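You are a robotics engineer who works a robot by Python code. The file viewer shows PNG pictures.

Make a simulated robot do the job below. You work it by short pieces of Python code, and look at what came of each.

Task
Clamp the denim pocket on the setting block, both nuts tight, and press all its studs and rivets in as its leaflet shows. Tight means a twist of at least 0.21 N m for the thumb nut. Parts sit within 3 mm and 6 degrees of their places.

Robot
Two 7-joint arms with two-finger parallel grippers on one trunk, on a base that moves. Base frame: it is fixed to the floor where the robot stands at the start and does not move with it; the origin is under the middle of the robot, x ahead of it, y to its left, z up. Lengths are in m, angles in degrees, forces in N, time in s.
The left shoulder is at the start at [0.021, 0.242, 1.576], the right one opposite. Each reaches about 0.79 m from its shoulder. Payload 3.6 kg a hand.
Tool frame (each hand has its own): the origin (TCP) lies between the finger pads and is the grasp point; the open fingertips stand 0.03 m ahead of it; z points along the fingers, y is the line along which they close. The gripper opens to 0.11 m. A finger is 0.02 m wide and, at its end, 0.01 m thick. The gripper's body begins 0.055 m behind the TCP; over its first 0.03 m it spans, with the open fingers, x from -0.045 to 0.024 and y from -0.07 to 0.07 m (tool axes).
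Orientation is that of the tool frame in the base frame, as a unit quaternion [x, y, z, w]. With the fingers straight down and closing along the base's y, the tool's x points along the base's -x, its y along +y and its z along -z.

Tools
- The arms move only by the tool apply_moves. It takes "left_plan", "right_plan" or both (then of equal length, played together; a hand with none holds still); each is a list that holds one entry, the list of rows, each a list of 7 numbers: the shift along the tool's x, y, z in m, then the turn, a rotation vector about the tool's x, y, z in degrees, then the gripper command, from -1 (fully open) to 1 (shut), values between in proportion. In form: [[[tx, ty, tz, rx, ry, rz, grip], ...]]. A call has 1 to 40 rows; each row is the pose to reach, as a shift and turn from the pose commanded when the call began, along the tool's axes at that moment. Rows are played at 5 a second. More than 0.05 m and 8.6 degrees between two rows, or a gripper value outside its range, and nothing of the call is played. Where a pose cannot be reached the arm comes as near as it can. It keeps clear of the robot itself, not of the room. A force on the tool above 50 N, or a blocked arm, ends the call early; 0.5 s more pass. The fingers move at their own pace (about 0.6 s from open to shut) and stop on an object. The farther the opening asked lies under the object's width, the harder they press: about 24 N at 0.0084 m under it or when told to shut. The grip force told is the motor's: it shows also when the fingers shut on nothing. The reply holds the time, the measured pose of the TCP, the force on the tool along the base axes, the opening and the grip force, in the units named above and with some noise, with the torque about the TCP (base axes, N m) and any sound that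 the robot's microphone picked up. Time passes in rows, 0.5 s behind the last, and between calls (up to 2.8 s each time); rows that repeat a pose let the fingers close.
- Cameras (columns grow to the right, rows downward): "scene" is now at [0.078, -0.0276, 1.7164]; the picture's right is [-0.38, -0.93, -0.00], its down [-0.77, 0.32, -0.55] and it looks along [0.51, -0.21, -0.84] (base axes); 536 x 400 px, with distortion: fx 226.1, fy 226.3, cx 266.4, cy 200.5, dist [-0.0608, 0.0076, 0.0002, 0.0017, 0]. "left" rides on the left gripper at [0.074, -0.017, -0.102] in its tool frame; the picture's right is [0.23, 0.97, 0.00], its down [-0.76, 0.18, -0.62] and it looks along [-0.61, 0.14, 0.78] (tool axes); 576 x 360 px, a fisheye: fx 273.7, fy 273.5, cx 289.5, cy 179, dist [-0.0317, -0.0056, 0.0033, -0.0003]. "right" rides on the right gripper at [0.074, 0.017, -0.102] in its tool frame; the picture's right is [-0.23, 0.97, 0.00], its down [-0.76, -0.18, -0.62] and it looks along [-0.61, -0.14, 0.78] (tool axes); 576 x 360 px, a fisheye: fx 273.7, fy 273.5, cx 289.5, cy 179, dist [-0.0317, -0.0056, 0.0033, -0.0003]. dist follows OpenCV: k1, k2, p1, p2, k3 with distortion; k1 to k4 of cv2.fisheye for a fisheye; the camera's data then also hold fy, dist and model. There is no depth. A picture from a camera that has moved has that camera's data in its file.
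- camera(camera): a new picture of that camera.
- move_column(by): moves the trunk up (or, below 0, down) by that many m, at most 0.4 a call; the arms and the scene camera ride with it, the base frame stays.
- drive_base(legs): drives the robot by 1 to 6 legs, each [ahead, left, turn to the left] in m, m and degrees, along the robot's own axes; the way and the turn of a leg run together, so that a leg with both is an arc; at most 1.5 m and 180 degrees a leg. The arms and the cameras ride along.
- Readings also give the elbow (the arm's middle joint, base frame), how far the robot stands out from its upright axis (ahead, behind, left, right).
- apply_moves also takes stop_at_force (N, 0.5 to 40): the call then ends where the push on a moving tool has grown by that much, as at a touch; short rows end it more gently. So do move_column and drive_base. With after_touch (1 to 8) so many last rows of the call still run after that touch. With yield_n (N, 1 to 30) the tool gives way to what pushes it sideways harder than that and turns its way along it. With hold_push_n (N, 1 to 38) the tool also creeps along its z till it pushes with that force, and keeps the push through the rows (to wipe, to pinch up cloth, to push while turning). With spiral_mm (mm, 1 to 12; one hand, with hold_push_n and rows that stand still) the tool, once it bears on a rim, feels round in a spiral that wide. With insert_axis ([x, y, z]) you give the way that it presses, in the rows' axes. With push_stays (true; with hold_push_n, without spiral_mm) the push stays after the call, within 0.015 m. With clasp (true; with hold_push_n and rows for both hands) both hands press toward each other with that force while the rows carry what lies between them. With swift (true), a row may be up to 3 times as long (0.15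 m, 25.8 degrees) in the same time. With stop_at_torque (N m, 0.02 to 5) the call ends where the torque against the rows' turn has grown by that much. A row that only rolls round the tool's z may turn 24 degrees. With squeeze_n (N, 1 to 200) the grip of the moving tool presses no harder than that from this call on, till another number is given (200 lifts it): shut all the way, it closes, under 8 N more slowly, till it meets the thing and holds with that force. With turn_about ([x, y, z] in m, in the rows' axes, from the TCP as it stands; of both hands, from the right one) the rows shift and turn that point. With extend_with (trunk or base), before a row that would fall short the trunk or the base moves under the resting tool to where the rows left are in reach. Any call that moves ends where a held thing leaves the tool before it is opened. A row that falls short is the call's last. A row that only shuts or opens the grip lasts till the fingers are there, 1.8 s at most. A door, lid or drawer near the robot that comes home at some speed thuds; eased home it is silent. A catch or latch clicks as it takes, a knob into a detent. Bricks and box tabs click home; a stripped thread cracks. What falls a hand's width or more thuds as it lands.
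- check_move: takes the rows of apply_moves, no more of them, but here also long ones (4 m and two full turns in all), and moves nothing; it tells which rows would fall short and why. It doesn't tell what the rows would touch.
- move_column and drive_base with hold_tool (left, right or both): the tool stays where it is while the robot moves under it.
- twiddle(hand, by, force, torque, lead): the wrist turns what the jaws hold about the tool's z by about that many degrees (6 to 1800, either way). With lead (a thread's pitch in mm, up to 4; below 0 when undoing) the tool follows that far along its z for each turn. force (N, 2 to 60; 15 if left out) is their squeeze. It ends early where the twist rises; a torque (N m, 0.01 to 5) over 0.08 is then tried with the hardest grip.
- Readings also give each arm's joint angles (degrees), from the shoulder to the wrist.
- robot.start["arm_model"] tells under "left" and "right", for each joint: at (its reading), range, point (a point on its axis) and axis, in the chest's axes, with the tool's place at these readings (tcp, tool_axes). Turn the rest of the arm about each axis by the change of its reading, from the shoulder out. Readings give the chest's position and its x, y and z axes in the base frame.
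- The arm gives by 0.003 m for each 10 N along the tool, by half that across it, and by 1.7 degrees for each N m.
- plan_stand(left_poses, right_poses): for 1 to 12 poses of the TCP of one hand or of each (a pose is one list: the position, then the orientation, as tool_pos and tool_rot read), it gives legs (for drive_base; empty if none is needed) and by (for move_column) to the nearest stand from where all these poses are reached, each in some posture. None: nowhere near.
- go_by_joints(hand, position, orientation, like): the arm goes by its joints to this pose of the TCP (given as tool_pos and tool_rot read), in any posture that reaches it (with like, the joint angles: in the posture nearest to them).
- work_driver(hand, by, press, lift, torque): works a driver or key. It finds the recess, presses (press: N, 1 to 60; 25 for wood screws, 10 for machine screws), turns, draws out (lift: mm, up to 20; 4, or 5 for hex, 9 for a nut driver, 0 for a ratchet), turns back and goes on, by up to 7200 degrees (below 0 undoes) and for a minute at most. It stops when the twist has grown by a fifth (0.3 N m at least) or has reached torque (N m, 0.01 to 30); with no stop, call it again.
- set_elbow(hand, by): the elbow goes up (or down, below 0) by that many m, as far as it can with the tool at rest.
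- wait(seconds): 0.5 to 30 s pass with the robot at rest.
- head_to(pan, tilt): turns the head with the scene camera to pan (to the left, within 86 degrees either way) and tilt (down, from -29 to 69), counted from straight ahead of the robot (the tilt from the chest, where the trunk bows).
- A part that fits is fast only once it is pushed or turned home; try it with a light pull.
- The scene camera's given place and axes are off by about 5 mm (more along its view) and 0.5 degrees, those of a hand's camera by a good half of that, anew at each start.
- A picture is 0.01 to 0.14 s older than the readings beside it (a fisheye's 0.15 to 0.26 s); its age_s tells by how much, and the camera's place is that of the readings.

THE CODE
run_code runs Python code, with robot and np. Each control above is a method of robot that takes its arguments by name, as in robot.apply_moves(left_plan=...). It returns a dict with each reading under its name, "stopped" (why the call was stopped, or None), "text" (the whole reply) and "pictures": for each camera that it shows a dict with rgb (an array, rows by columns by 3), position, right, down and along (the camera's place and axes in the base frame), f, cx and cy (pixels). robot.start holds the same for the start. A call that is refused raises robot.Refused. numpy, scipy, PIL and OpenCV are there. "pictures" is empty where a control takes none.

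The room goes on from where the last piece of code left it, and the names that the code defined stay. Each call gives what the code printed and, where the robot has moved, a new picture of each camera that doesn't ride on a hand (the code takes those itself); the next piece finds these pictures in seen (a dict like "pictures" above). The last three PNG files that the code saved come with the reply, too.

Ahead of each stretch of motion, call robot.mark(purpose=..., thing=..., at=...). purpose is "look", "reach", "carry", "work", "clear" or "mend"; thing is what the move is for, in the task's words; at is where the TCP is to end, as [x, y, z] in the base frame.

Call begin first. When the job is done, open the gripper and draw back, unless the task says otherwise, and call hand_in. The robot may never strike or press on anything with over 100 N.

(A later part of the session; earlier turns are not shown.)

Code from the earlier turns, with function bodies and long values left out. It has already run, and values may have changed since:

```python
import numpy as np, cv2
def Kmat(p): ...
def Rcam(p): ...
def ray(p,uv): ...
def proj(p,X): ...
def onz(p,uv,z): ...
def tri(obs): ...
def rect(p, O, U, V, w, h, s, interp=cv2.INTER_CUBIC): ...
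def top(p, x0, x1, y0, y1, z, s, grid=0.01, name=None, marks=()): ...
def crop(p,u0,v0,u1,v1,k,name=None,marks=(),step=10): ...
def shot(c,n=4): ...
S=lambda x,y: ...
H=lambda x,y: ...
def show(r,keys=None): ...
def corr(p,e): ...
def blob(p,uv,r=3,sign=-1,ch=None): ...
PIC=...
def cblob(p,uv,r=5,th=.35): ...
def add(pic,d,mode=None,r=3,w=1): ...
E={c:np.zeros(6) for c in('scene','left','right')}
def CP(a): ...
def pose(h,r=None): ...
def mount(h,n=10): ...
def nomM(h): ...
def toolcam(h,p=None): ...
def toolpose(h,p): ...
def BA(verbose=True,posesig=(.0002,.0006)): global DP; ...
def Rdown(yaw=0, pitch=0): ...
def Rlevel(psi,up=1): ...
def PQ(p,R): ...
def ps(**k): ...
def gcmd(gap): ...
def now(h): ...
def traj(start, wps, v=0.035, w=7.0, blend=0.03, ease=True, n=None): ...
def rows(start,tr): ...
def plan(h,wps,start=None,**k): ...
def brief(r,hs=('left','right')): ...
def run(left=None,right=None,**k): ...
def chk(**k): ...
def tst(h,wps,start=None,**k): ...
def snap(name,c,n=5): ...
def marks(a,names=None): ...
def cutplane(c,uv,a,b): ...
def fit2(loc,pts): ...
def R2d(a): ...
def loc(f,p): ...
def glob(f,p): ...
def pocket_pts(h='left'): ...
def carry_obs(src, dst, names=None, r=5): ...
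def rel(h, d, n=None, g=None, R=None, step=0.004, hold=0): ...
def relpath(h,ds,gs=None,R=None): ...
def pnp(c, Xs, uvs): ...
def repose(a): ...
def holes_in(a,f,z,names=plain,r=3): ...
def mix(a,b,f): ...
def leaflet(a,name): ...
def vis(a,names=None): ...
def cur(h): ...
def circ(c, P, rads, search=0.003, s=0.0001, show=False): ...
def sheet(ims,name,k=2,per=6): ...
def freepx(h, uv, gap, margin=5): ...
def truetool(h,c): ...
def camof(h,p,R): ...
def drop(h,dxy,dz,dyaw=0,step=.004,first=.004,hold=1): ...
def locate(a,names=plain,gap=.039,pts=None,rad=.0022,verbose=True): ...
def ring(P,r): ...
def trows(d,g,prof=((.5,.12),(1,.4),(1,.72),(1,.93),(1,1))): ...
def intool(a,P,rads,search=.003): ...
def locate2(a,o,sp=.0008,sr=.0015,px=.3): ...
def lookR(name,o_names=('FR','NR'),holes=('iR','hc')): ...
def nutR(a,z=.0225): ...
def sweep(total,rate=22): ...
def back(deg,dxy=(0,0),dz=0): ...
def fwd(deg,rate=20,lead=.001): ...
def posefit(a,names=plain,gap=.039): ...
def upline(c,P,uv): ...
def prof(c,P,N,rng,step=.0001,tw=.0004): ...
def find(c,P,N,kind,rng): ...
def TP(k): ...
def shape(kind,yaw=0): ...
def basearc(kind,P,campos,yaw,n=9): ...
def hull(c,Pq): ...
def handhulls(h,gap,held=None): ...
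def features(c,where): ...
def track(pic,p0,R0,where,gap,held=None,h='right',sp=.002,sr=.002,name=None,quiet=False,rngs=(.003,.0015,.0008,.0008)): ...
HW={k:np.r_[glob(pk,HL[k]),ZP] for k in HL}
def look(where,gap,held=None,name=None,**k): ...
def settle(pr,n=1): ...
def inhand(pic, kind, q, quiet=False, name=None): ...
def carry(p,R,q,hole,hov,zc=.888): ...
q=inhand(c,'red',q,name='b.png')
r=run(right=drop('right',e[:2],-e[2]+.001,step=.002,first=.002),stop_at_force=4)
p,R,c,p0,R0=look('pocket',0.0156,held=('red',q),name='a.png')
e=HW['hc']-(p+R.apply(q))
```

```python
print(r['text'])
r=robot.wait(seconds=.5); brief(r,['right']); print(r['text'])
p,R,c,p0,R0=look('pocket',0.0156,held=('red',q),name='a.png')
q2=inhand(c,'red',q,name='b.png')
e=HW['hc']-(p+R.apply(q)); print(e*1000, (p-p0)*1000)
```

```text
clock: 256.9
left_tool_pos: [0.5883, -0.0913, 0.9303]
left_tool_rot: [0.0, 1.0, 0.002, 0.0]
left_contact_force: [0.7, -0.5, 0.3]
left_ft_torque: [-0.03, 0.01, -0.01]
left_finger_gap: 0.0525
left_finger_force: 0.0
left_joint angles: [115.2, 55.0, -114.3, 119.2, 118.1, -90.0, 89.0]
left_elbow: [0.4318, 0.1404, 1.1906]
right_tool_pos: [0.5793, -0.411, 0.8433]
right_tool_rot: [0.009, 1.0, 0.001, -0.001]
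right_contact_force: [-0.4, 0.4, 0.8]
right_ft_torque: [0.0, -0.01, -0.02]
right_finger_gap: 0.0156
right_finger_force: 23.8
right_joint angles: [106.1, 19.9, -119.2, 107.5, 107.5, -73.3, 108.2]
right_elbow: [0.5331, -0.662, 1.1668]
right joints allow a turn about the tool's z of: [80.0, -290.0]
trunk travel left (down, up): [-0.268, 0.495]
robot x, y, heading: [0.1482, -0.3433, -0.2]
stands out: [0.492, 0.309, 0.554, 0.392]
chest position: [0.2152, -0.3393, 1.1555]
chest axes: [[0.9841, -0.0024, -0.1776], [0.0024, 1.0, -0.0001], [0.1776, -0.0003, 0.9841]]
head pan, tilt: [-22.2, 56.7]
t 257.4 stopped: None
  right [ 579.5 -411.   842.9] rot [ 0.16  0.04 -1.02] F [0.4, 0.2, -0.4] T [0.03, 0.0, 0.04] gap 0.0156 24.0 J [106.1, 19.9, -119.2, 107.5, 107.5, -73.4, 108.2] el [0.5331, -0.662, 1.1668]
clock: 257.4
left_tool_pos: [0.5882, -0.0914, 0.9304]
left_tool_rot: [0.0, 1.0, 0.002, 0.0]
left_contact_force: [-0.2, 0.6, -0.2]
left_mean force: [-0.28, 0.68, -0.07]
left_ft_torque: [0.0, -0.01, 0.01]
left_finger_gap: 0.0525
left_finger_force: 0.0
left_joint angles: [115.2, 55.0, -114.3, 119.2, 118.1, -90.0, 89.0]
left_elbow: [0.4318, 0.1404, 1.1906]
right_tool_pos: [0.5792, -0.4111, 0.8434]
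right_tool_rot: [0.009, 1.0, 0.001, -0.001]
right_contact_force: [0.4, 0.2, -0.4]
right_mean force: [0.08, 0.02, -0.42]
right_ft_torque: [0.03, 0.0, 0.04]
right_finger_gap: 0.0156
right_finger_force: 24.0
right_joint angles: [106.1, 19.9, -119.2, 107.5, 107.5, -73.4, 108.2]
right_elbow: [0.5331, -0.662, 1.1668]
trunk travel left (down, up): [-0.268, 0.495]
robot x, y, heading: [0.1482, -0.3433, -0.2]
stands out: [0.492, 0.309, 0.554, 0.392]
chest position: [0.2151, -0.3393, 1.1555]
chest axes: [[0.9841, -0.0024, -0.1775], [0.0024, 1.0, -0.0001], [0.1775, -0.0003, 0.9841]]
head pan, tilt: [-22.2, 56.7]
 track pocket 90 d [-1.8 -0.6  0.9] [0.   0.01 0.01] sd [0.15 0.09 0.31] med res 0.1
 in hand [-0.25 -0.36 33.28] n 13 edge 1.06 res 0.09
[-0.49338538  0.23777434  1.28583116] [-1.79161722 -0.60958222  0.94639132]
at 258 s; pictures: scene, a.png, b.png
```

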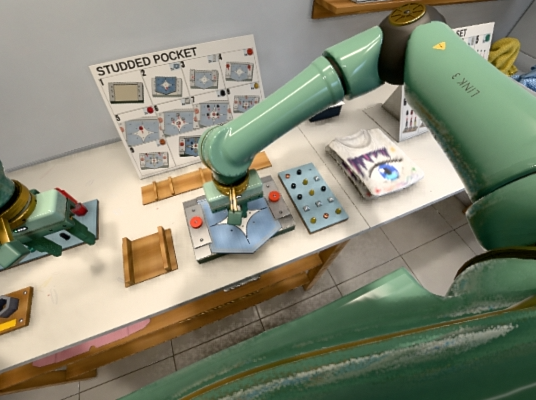

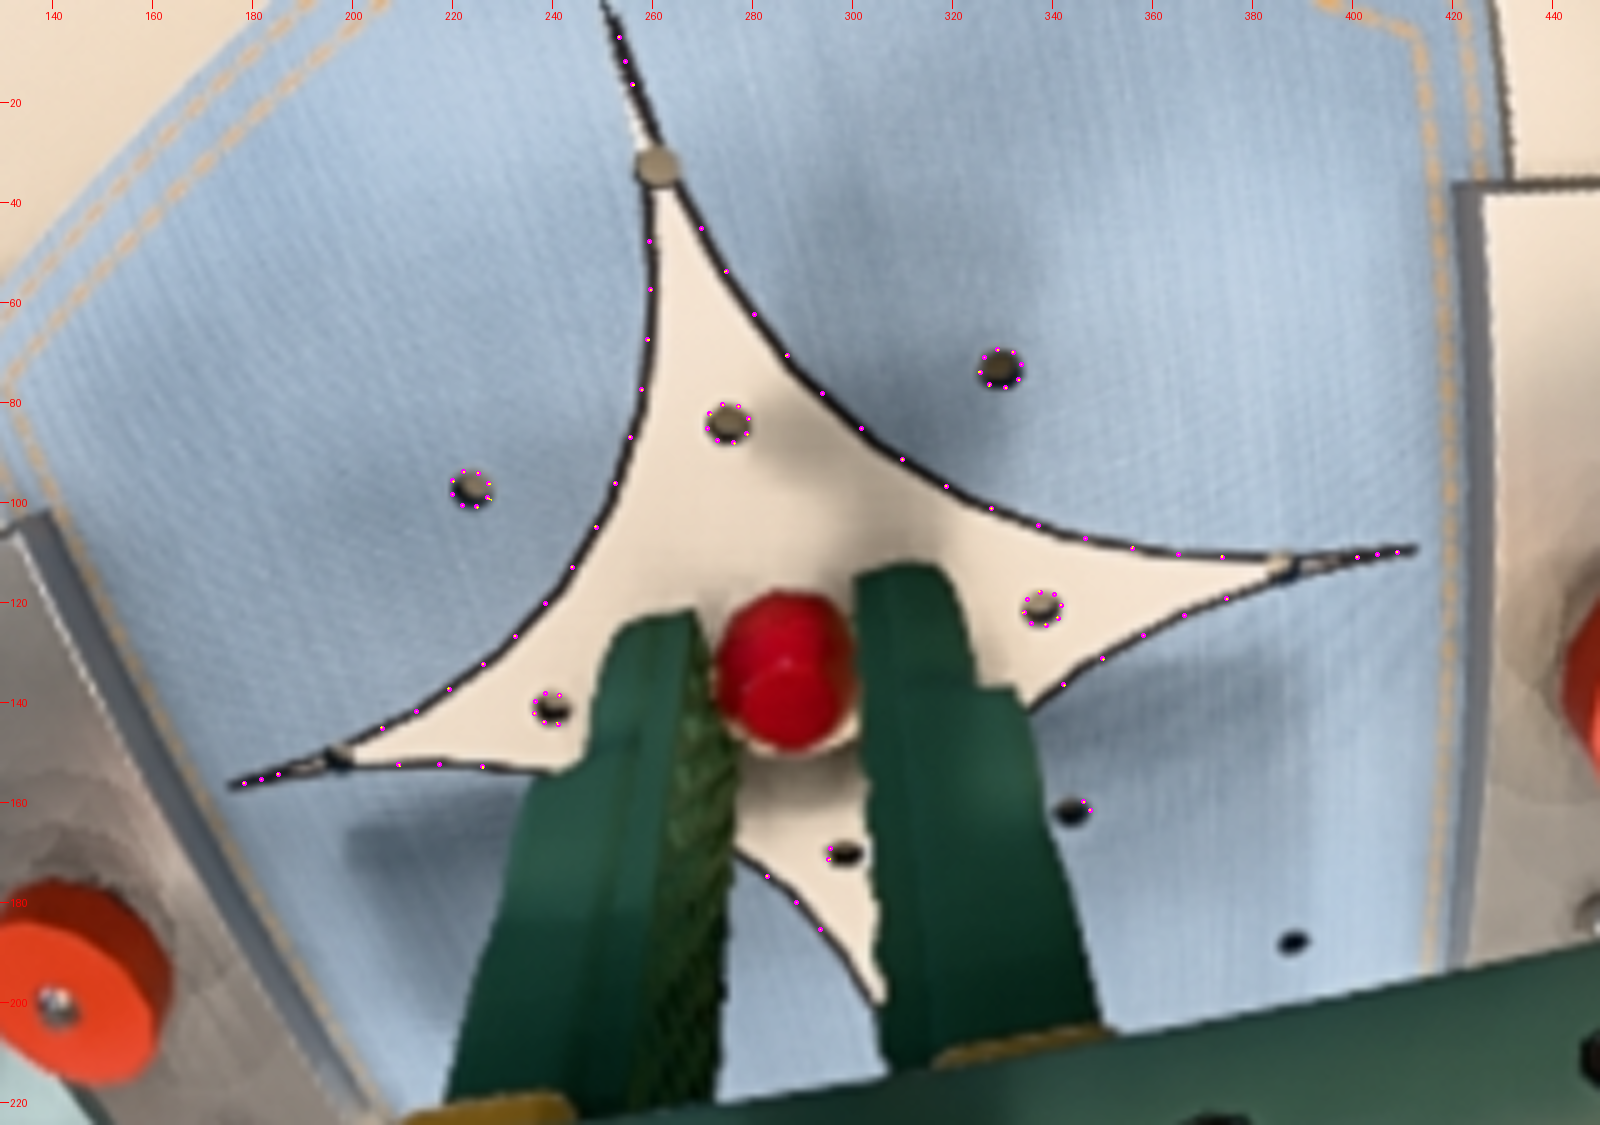

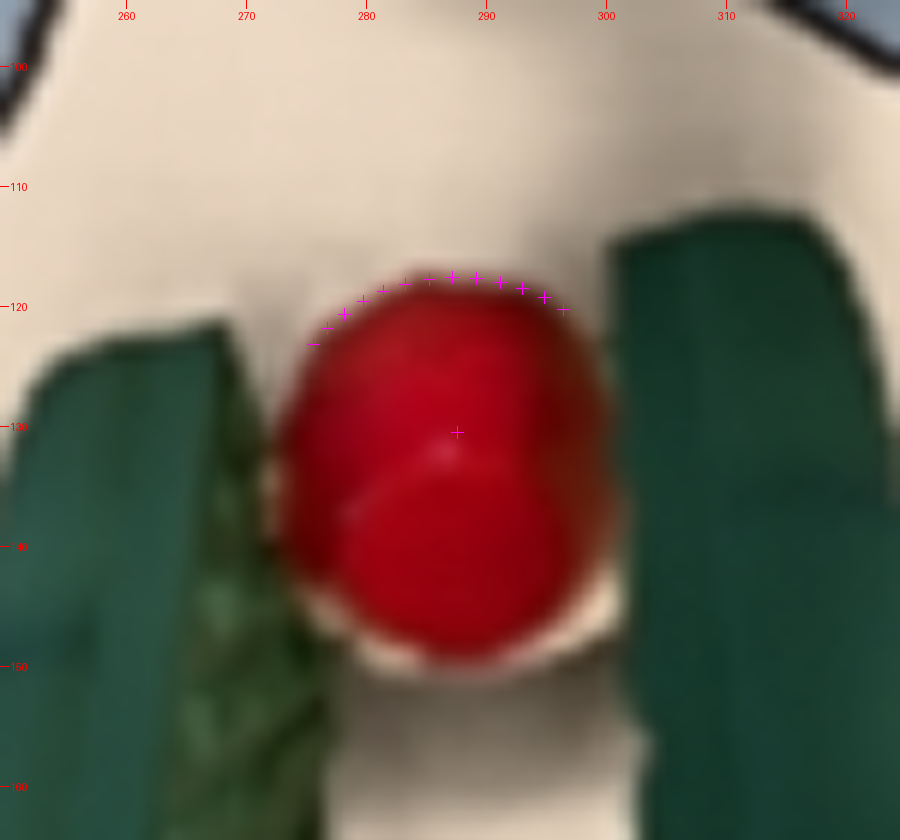

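```python
robot.mark(purpose='work',thing='red stud',at=[float(x) for x in p0-[0,0,.003]])
r=run(right=drop('right',[0,0],.010,step=.001,first=.001),stop_at_force=15)
p,R,c,p0,R0=look('pocket',0.0156,held=('red',q),name='a.png')
q2=inhand(c,'red',q,name='b.png')
e=HW['hc']-(p+R.apply(q)); print(e*1000, (p-p0)*1000)
```

```text
t 259.4 stopped: stopped in row 7 (right hand): the force on the tool changed by as much as was asked; the commanded pose now lies on the row's line, as far along as the tool got
  right [ 580.  -410.6  842.8] rot [ 0.11 -0.   -0.98] F [0.7, -0.9, 1.7] T [-0.04, -0.03, 0.0] gap 0.0156 24.6 J [106.1, 19.8, -119.2, 107.4, 107.6, -73.4, 108.1] el [0.5331, -0.662, 1.1668]
  > right joints allow a turn about the tool's z of: [80.0, -290.0]
  > stopped in row 7 (right hand): the force on the tool changed by as much as was asked; the commanded pose now lies on the row's line, as far along as the tool got
 track pocket 90 d [-1.7 -0.8  1.1] [ 0.02  0.01 -0.  ] sd [0.15 0.09 0.3 ] med res 0.09
 in hand [-0.25 -0.37 33.28] n 13 edge 1.1 res 0.07
[-1.18003412  0.00162782  1.26978688] [-1.6577959  -0.77037893  1.0797092 ]
at 259 s; pictures: scene, a.png, b.png
```

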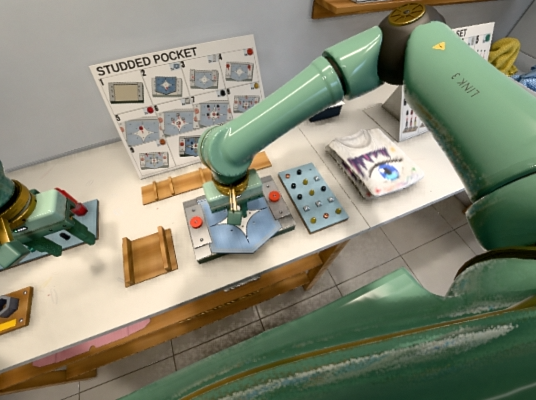

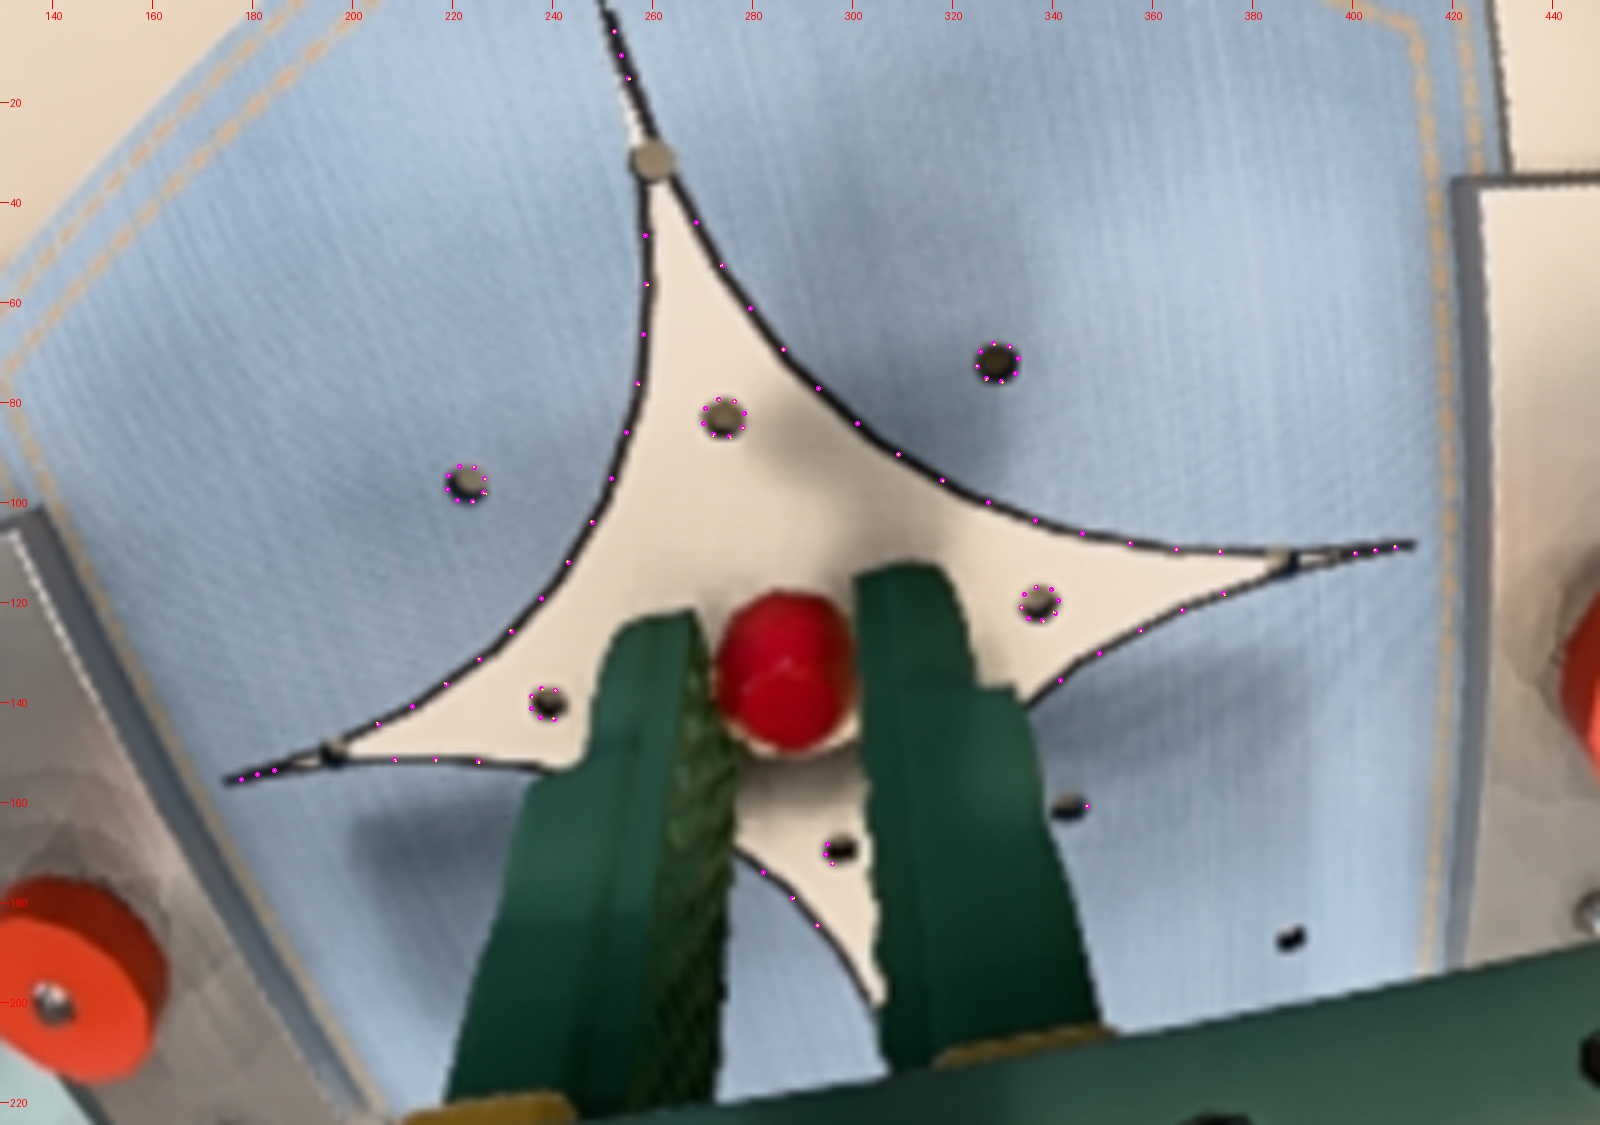

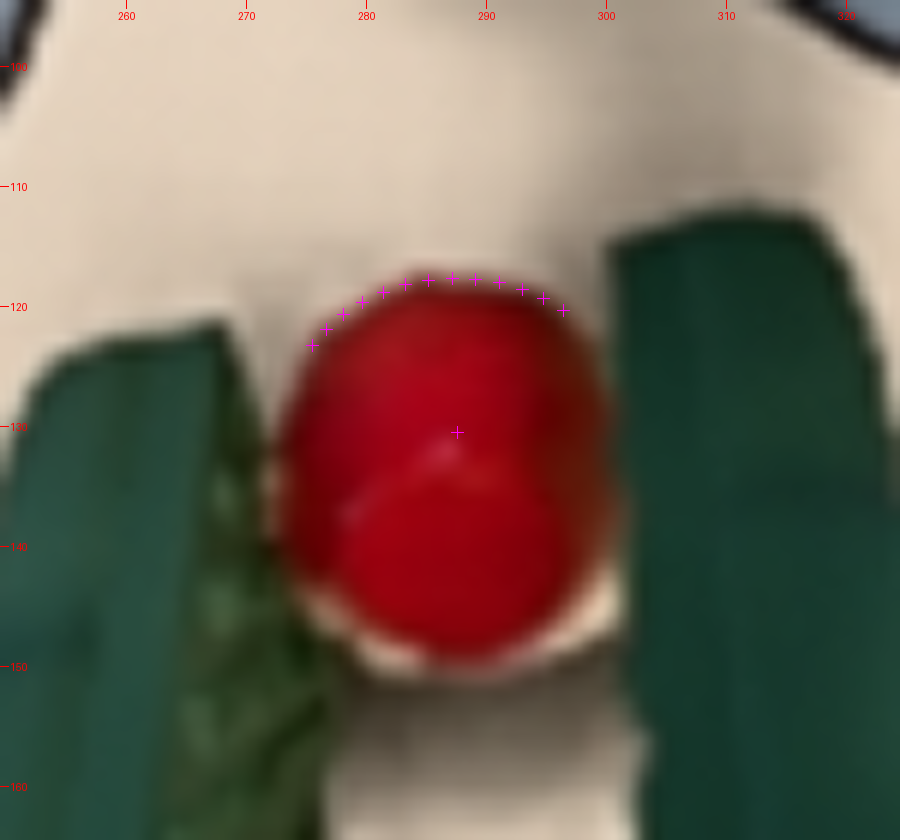

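```python
robot.mark(purpose='work',thing='red stud',at=[float(x) for x in p0+[0,0,.001]])
r=run(right=[[0,0,-z,0,0,0,1] for z in(.0008,.0016,.002,.002,.002)],stop_at_force=5); print(r['right_mean force'] if 'right_mean force' in r else '')
p,R,c,p0,R0=look('pocket',0.0156,held=('red',q),name='a.png')
q2=inhand(c,'red',q,name='b.png')
e=HW['hc']-(p+R.apply(q)); print(e*1000, (p-p0)*1000)
```

```text
t 260.6 stopped: None
  right [ 578.  -411.   846.2] rot [ 0.1  -0.01 -1.15] F [0.0, 0.1, 0.0] T [0.02, 0.01, 0.01] gap 0.0156 24.1 J [106.3, 19.9, -119.2, 107.6, 107.7, -73.5, 108.2] el [0.5332, -0.6614, 1.1695]
  > right joints allow a turn about the tool's z of: [80.0, -290.0]
[0.24, -0.31, 0.12]
 track pocket 88 d [-1.6 -0.8 -0.7] [-0.01  0.01  0.04] sd [0.15 0.09 0.3 ] med res 0.09
 in hand [-0.28 -0.39 33.28] n 13 edge 0.99 res 0.07
[-0.23675473  0.09489405  0.3602435 ] [-1.57771245 -0.80289651 -0.71580602]
at 261 s; pictures: scene, a.png, b.png
```

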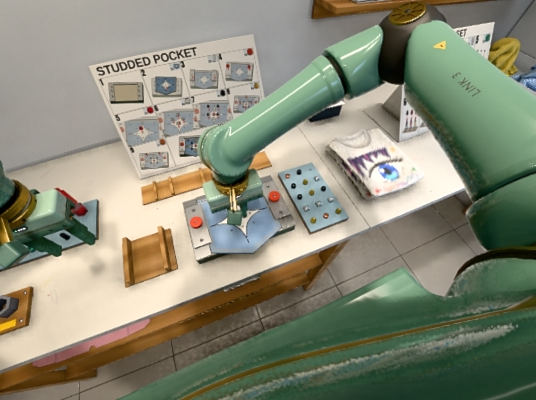

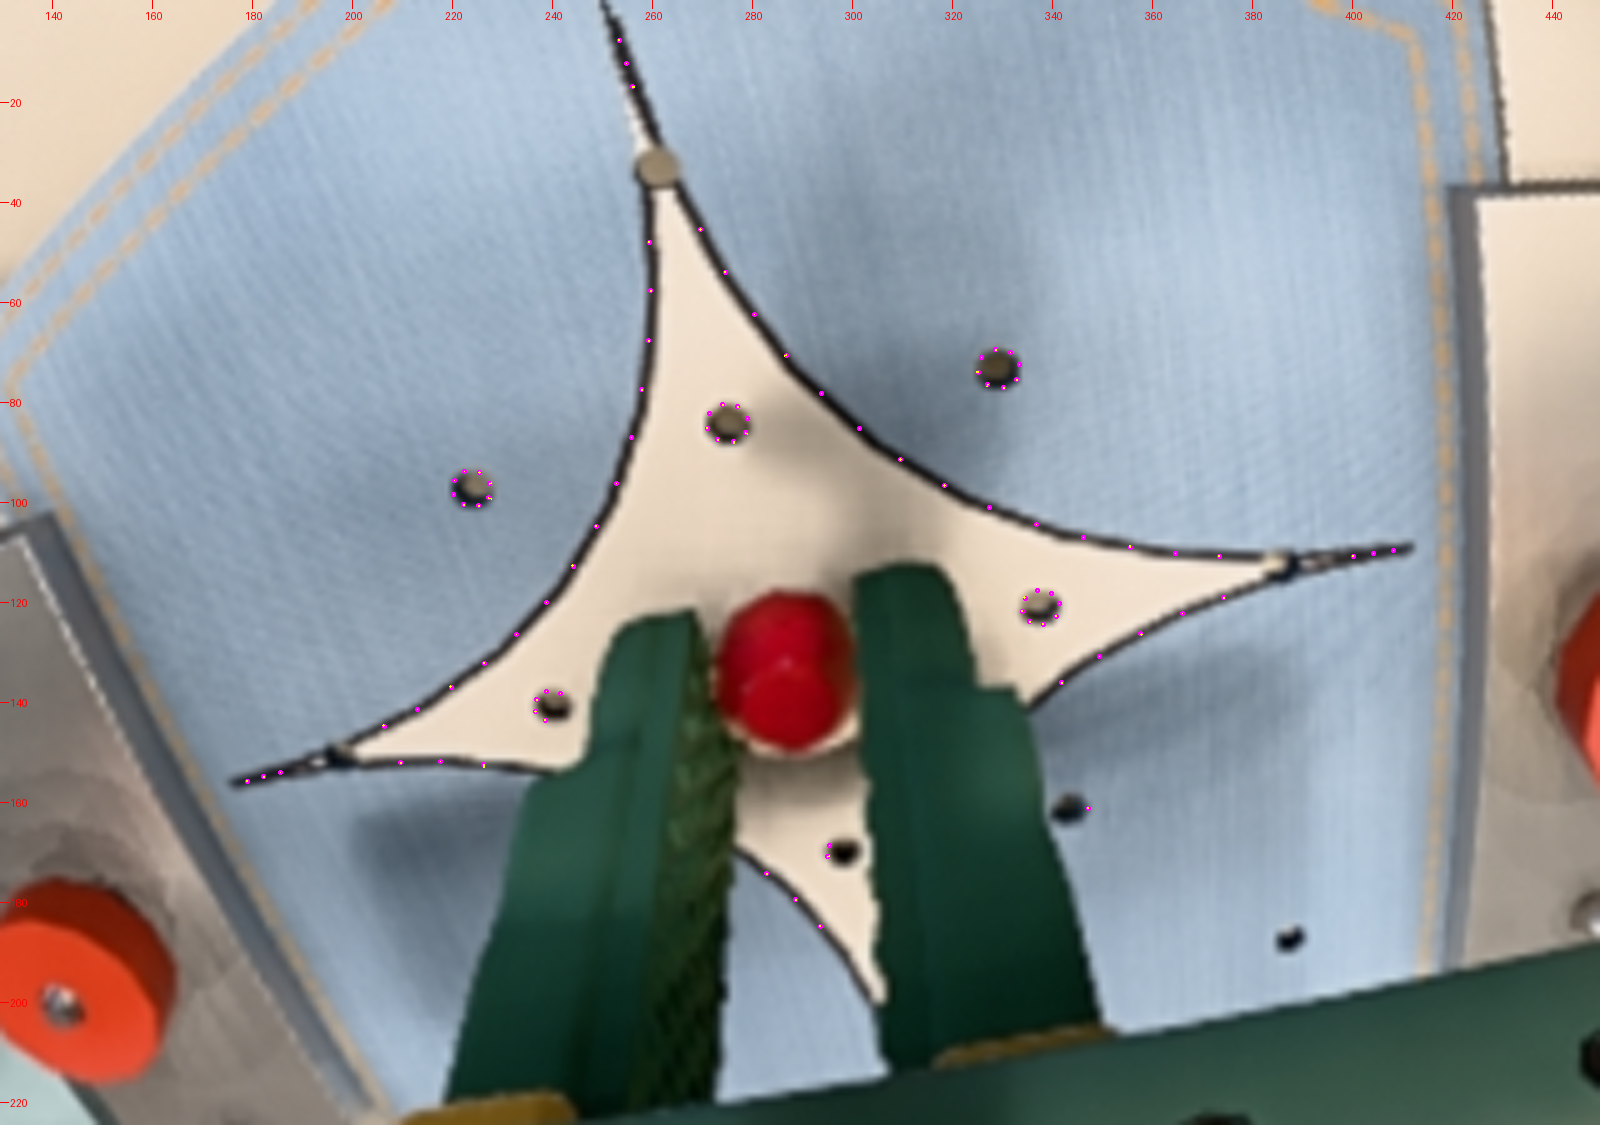

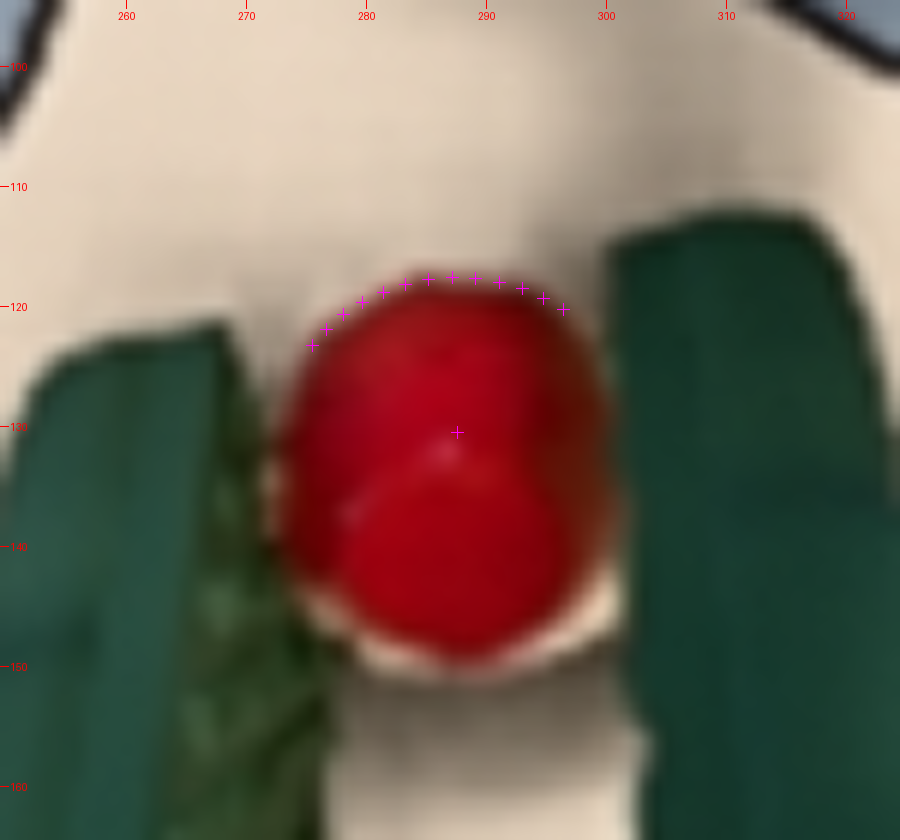

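```python
r=robot.wait(seconds=.5); brief(r,['right']); print(r['right_mean force'])
p,R,c,p0,R0=look('pocket',0.0156,held=('red',q))
e=HW['hc']-(p+R.apply(q)); print(e*1000, (p-p0)*1000)
print([k for k in PIC])
```

```text
t 261.1 stopped: None
  right [ 578.1 -411.1  846.2] rot [ 0.1  -0.02 -1.17] F [-0.7, 0.0, 0.3] T [0.0, -0.02, -0.03] gap 0.0156 24.1 J [106.3, 19.9, -119.2, 107.6, 107.7, -73.5, 108.2] el [0.536, -0.6646, 1.1723]
[0.03, -0.12, -0.16]
 track pocket 90 d [-1.2 -0.7 -0.2] [-0.01  0.01  0.07] sd [0.15 0.09 0.31] med res 0.11
[-0.74585997  0.06052598 -0.20096278] [-1.2276278  -0.65729171 -0.16117472]
['S0', 'L0', 'R0', 'S1', 'L1', 'R1', 'S2', 'L2', 'R2', 'L3', 'S3', 'S4', 'R4', 'L4', 'R5', 'L5', 'S5', 'R6', 'L7', 'R7', 'L8', 'R8', 'S8', 'L9', 'L10', 'S10', 'L11', 'S11', 'L12', 'S12', 'R12', 'R13', 'R14', 'R15', 'R16', 'S16', 'R17', 'R18', 'L18', 'S18', 'R19', 'S19', 'R20', 'S20', 'R21', 'R22', 'R23', 'R24', 'R25', 'R26', 'S26', 'R27', 'S27', 'R28', 'S28', 'R29', 'R30', 'S30', 'R31', 'R32', 'R33', 'R34', 'R35', 'R36', 'R37', 'S37', 'R41', 'S40', 'R42', 'R43', 'R44', 'L41', 'R45', 'Lx1', 'R46', 'R47', 'R48', 'R49', 'R50', 'R51']
at 261 s; pictures: scene
```

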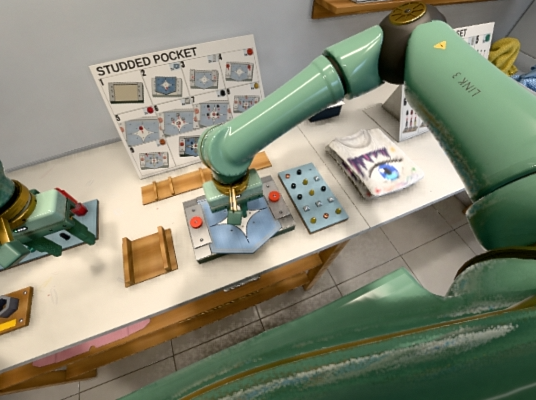

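```python
print(E)
pic=PIC['R49'][1]
tc=corr(toolcam('right',pic),E['right'])
g=.0156
mk=[]
for z in(.030,.032,.034):
    for s in(1,-1):
        for x in(.007,.010): mk.append(proj(tc,np.array([x,s*g/2-.0002,z])))
crop(pic,240,95,335,175,14,'a.png',marks=mk)
pic=PIC['R43'][1]
crop(pic,240,95,335,175,14,'b.png',marks=mk)
for nme in ('R42','R43'):
    pp,RR=toolpose('right',PIC[nme][1]); print(pp)
```

```text
{'scene': array([ 0.00284269,  0.00137842, -0.00210116, -0.00552914,  0.00985117,
        0.00527193]), 'left': array([ 0.00098943,  0.00092514, -0.00513465, -0.00309221, -0.00580768,
       -0.00548648]), 'right': array([ 0.00118496,  0.00182962,  0.00392272, -0.00279571, -0.00277647,
       -0.00116939])}
[ 0.65576056 -0.65328338  0.82931684]
[ 0.65652089 -0.65329287  0.8294812 ]
at 261 s; pictures: a.png, b.png
```

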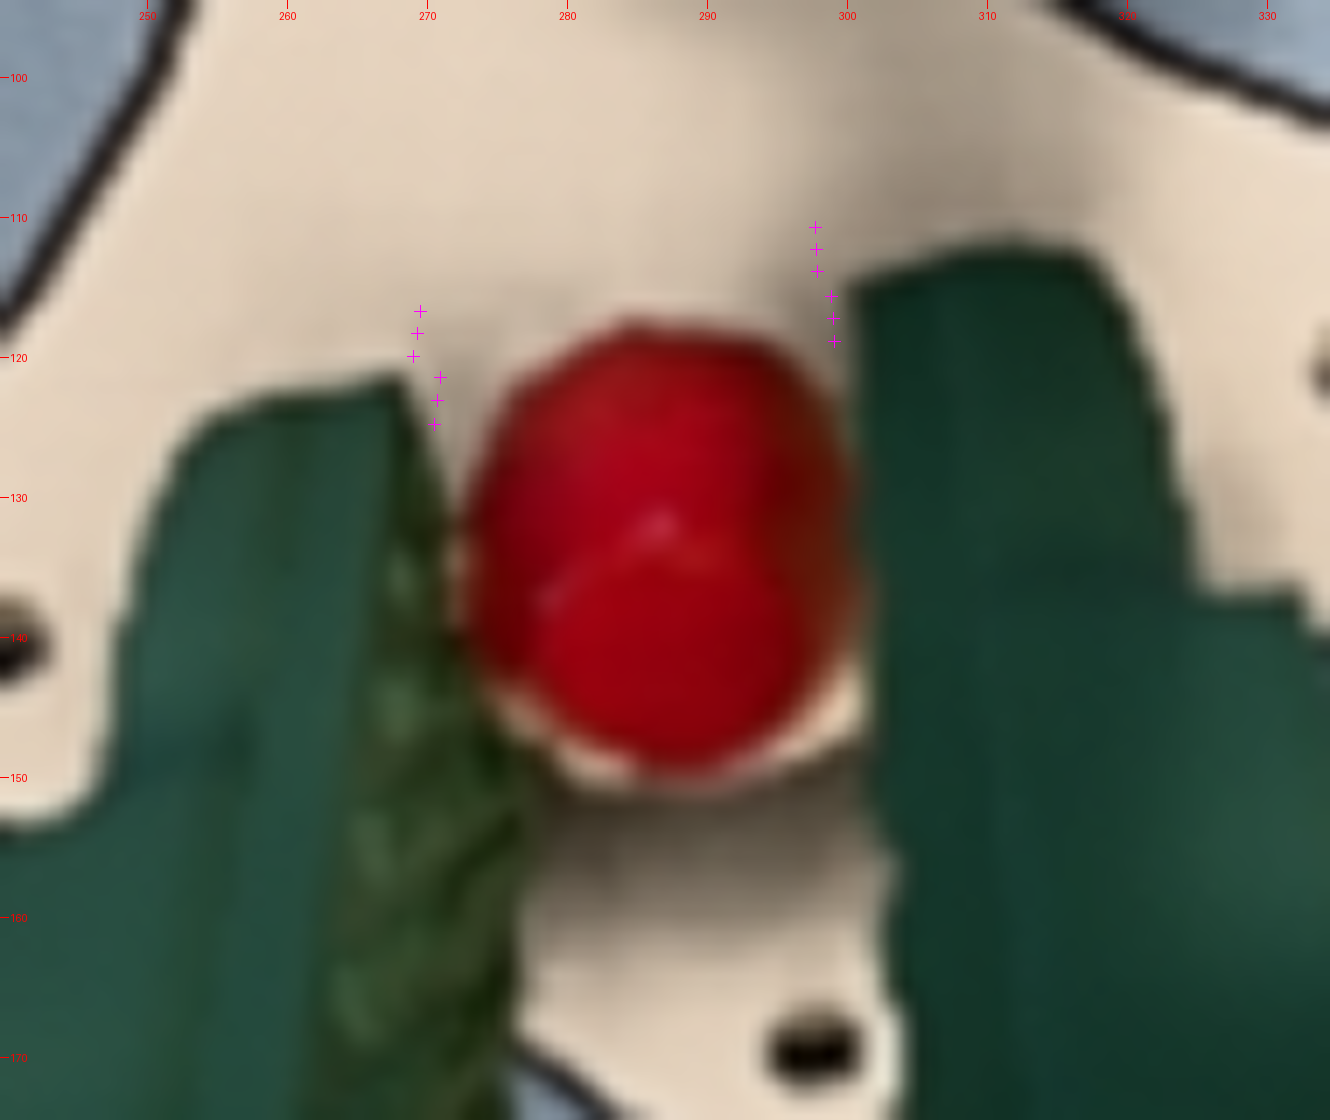

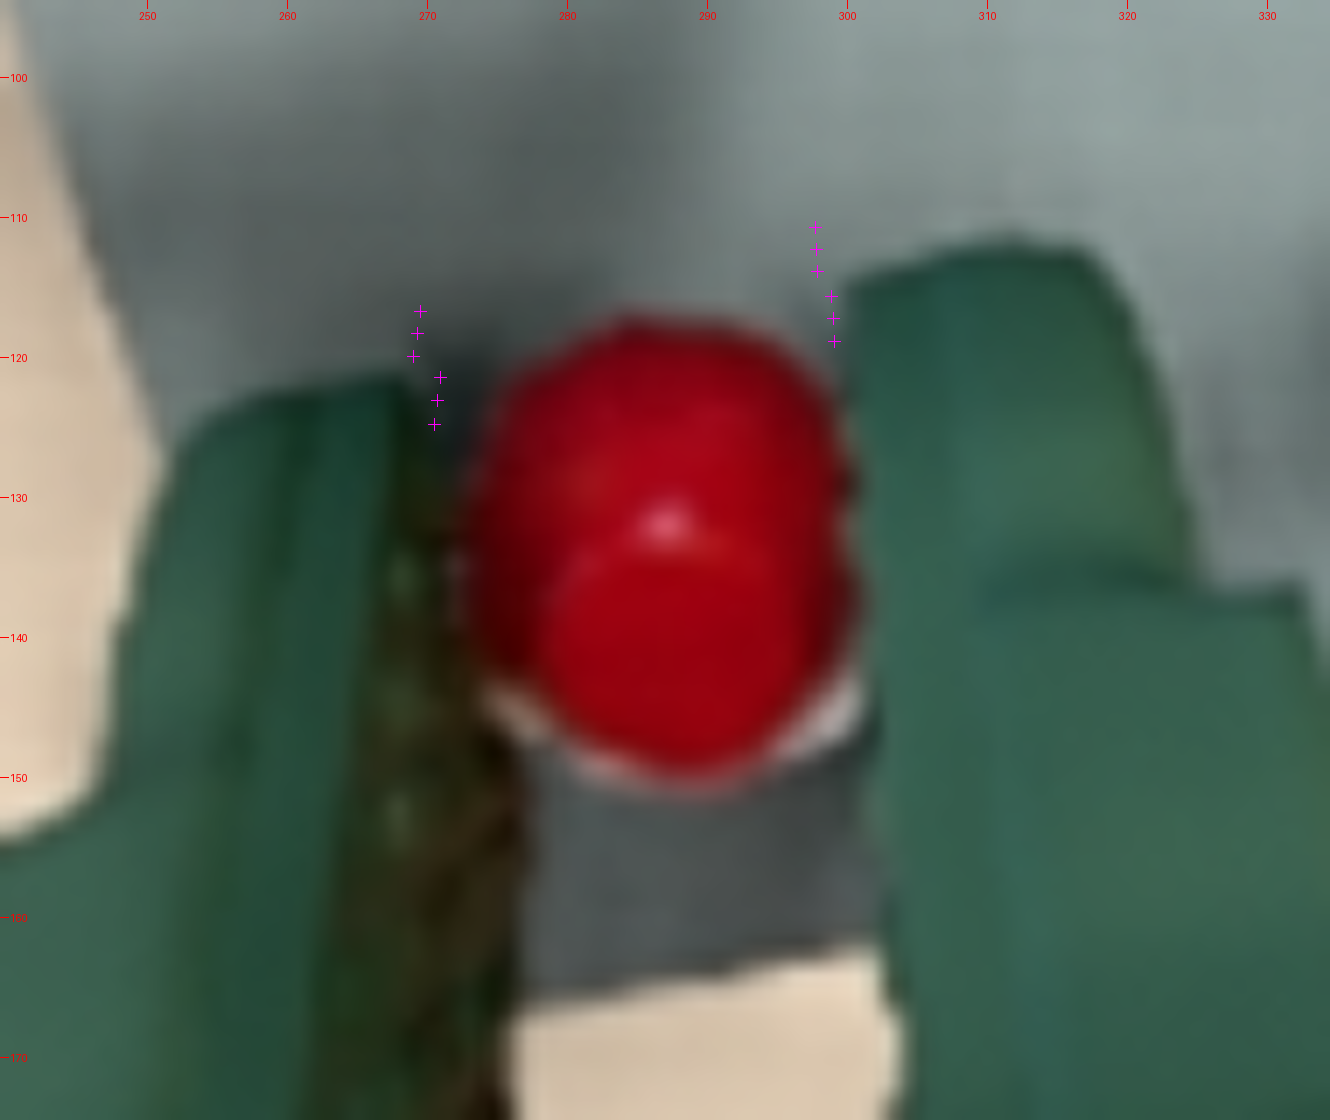

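```python
robot.mark(purpose='work',thing='red stud',at=[float(x) for x in p0-[0,0,.004]])
r=run(right=[[0,0,z,0,0,0,1] for z in(.0015,.003,.0045,.006,.0075,.009,.009,.009)]); print(r.get('right_mean force'))
p,R,c,p0,R0=look('pocket',0.0156,held=('red',q))
q2=inhand(c,'red',q)
e=HW['hc']-(p+R.apply(q)); print(e*1000, (p-p0)*1000)
crop(c,240,95,335,175,14,'a.png',marks=mk)
```

```text
t 262.7 stopped: None
  right [ 577.7 -411.4  844.7] rot [ 0.   -0.02 -1.2 ] F [-2.0, -3.9, 19.0] T [-0.1, 0.1, 0.01] gap 0.0155 23.9 J [105.9, 19.7, -119.2, 107.2, 107.6, -73.4, 108.1] el [0.5349, -0.6608, 1.1693]
  > right joints allow a turn about the tool's z of: [80.0, -290.0]
[-1.05, -2.44, 19.11]
 track pocket 90 d [-0.1  0.2  0.2] [0.   0.   0.06] sd [0.15 0.09 0.3 ] med res 0.11
 in hand [-0.28 -0.41 33.28] n 13 edge 1.04 res 0.07
[-0.42633034 -0.15173583  1.26082725] [-0.12417136  0.16656075  0.16314725]
at 263 s; pictures: scene, a.png
```

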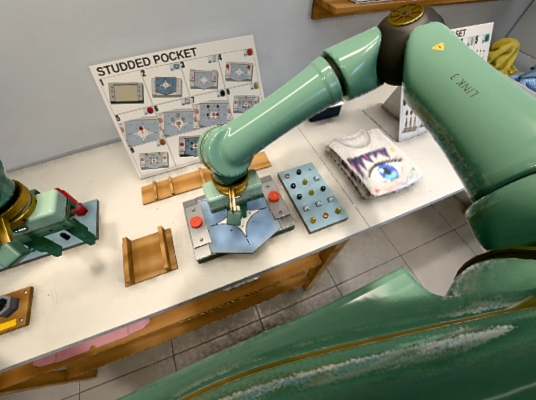

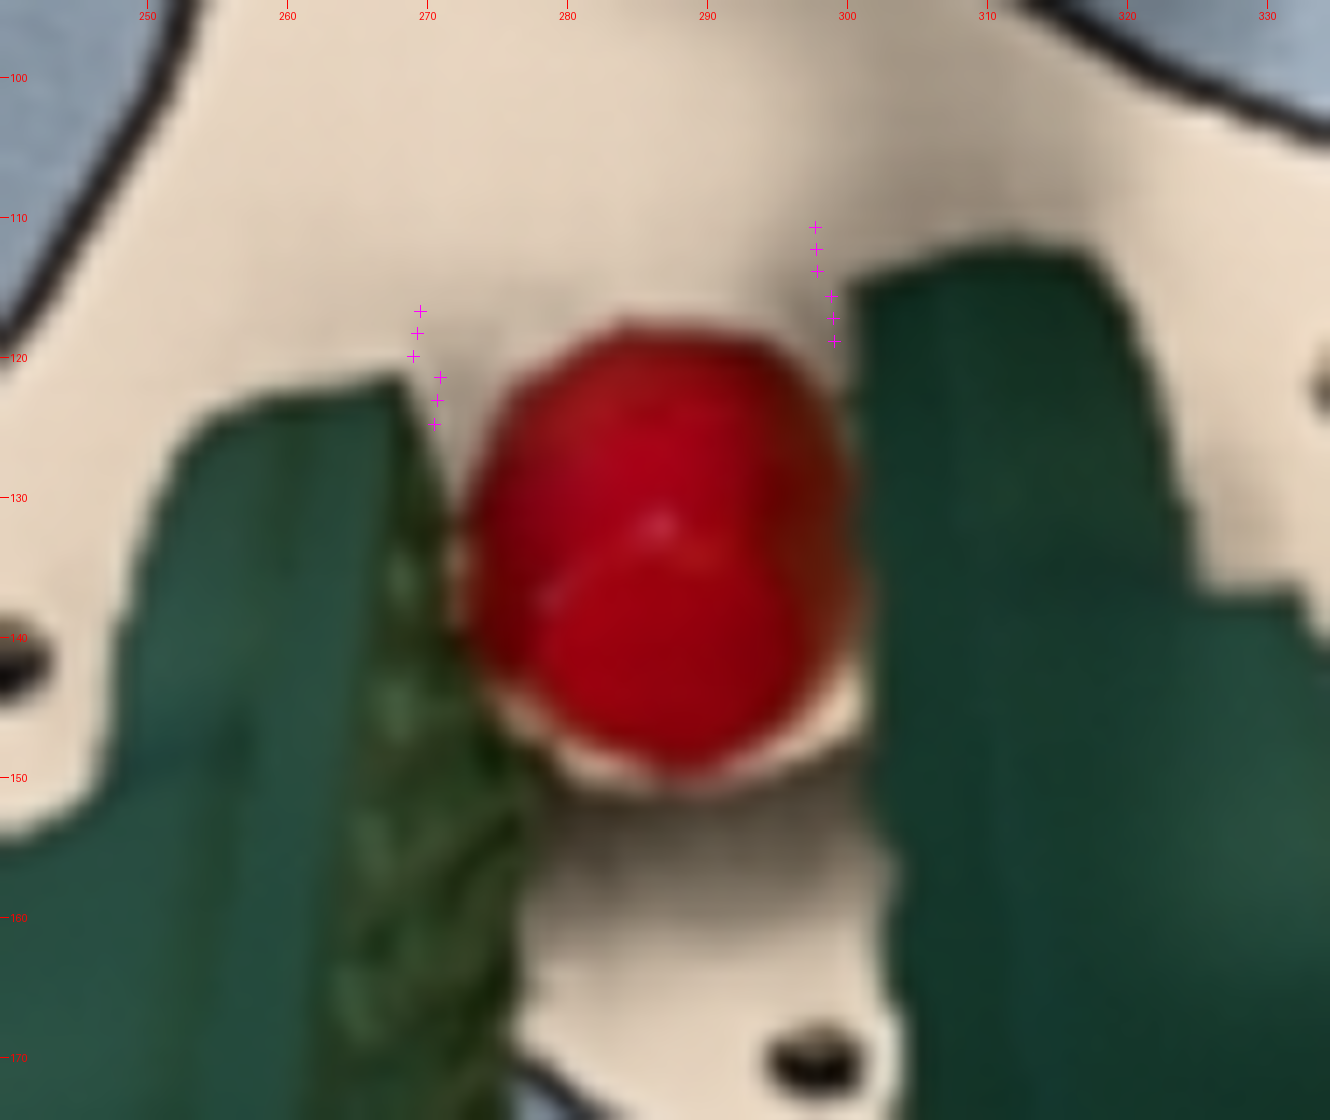

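```python
r=run(right=[[0,0,z,0,0,0,1] for z in(.0015,.003,.004,.004,.004)]); print(r.get('right_mean force'))
p,R,c,p0,R0=look('pocket',0.0156,held=('red',q))
q2=inhand(c,'red',q)
e=HW['hc']-(p+R.apply(q)); print(e*1000, (p-p0)*1000)
crop(c,240,95,335,175,14,'a.png',marks=mk)
```

```text
t 263.8 stopped: None
  right [ 577.7 -411.3  844.7] rot [ 0.03 -0.09 -1.2 ] F [-0.7, -2.3, 28.8] T [-0.18, 0.17, -0.03] gap 0.0155 24.1 J [105.9, 19.8, -119.2, 107.2, 107.5, -73.4, 108.1] el [0.5334, -0.663, 1.169]
  > right joints allow a turn about the tool's z of: [80.0, -290.0]
[-1.73, -3.6, 28.13]
 track pocket 90 d [-0.2  0.1  0.2] [-0.    0.    0.07] sd [0.15 0.09 0.3 ] med res 0.11
 in hand [-0.29 -0.36 33.28] n 13 edge 1.05 res 0.06
[-0.41394271 -0.14859118  1.24594424] [-0.17394241  0.13177319  0.2347724 ]
at 264 s; pictures: scene, a.png
```

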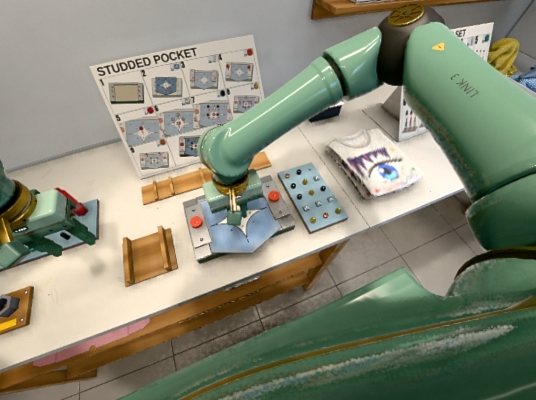

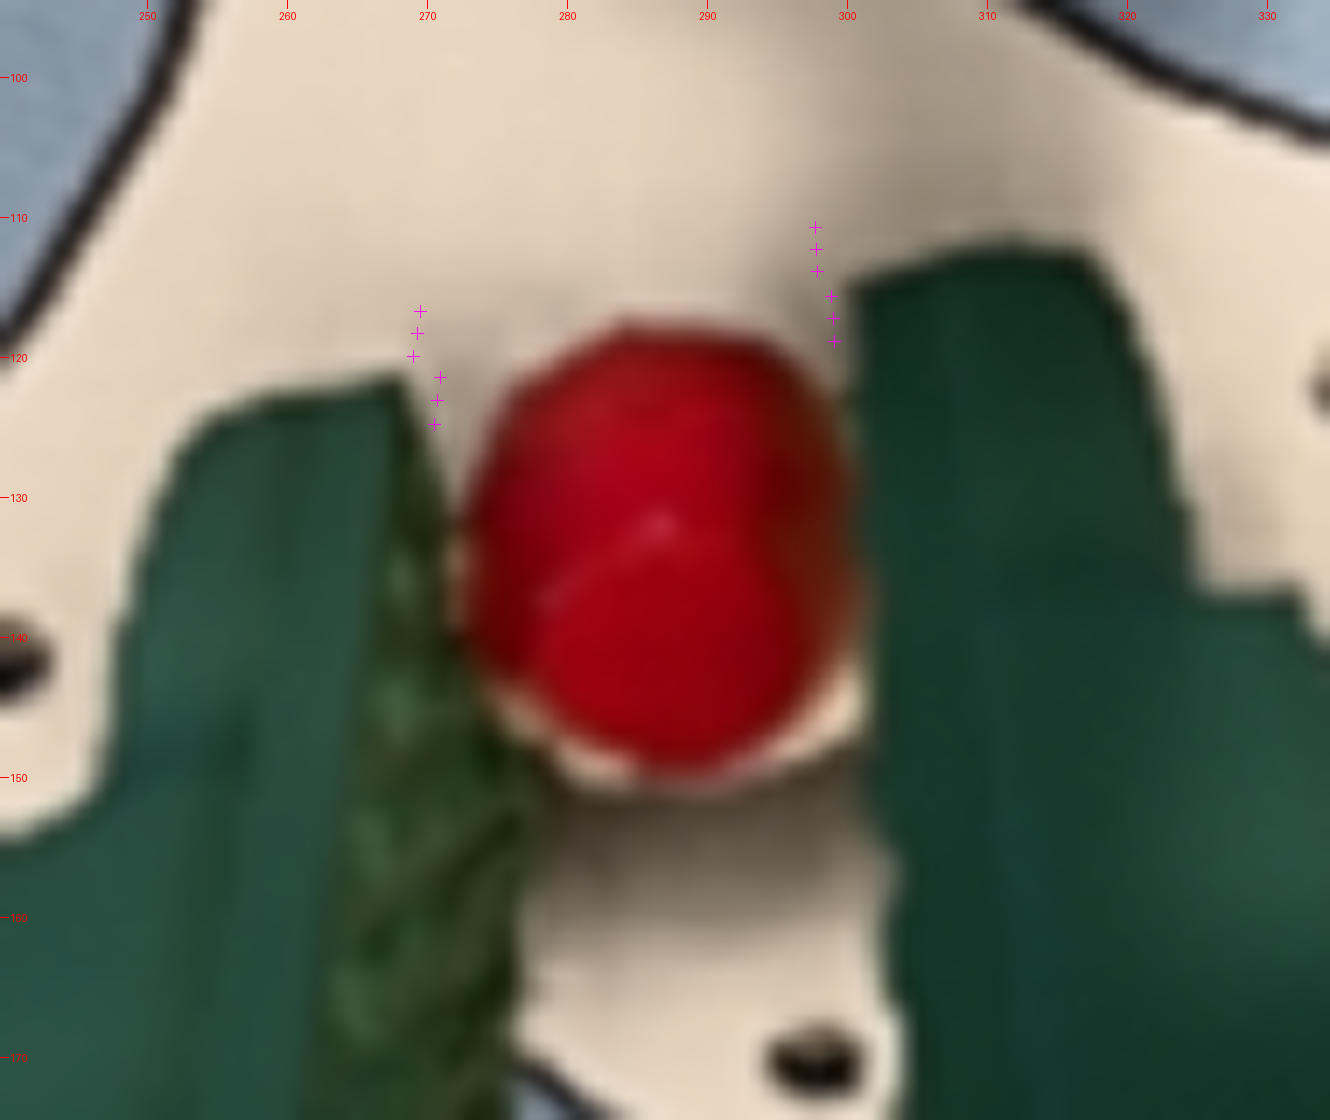

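```python
robot.mark(purpose='work',thing='red stud',at=[float(x) for x in p0+[0,0,.002]])
r=run(right=[[0,0,-z,0,0,0,1] for z in(.004,.008,.011,.013,.014,.014,.014,.014)]); print(r.get('right_mean force'))
p,R,c,p0,R0=look('pocket',0.0156,held=('red',q))
q2=inhand(c,'red',q)
e=HW['hc']-(p+R.apply(q)); print(e*1000, (p-p0)*1000)
crop(c,240,95,335,175,14,'a.png',marks=mk)
```

```text
t 265.5 stopped: None
  right [ 578.3 -412.5  847.6] rot [ 0.08 -0.   -1.08] F [-0.8, 0.2, 0.0] T [0.0, 0.05, 0.03] gap 0.0156 24.1 J [106.5, 20.0, -119.1, 107.8, 107.9, -73.6, 108.2] el [0.5325, -0.6665, 1.17]
  > right joints allow a turn about the tool's z of: [80.0, -290.0]
[-0.14, -0.04, 0.13]
 track pocket 90 d [-1.7 -0.4  0.1] [-0.    0.01  0.04] sd [0.15 0.1  0.3 ] med res 0.13
 in hand [-0.32 -0.31 33.28] n 13 edge 0.92 res 0.06
[-0.06339423  0.52410331 -1.78429986] [-1.65258774 -0.36275668  0.08088143]
at 266 s; pictures: scene, a.png
```

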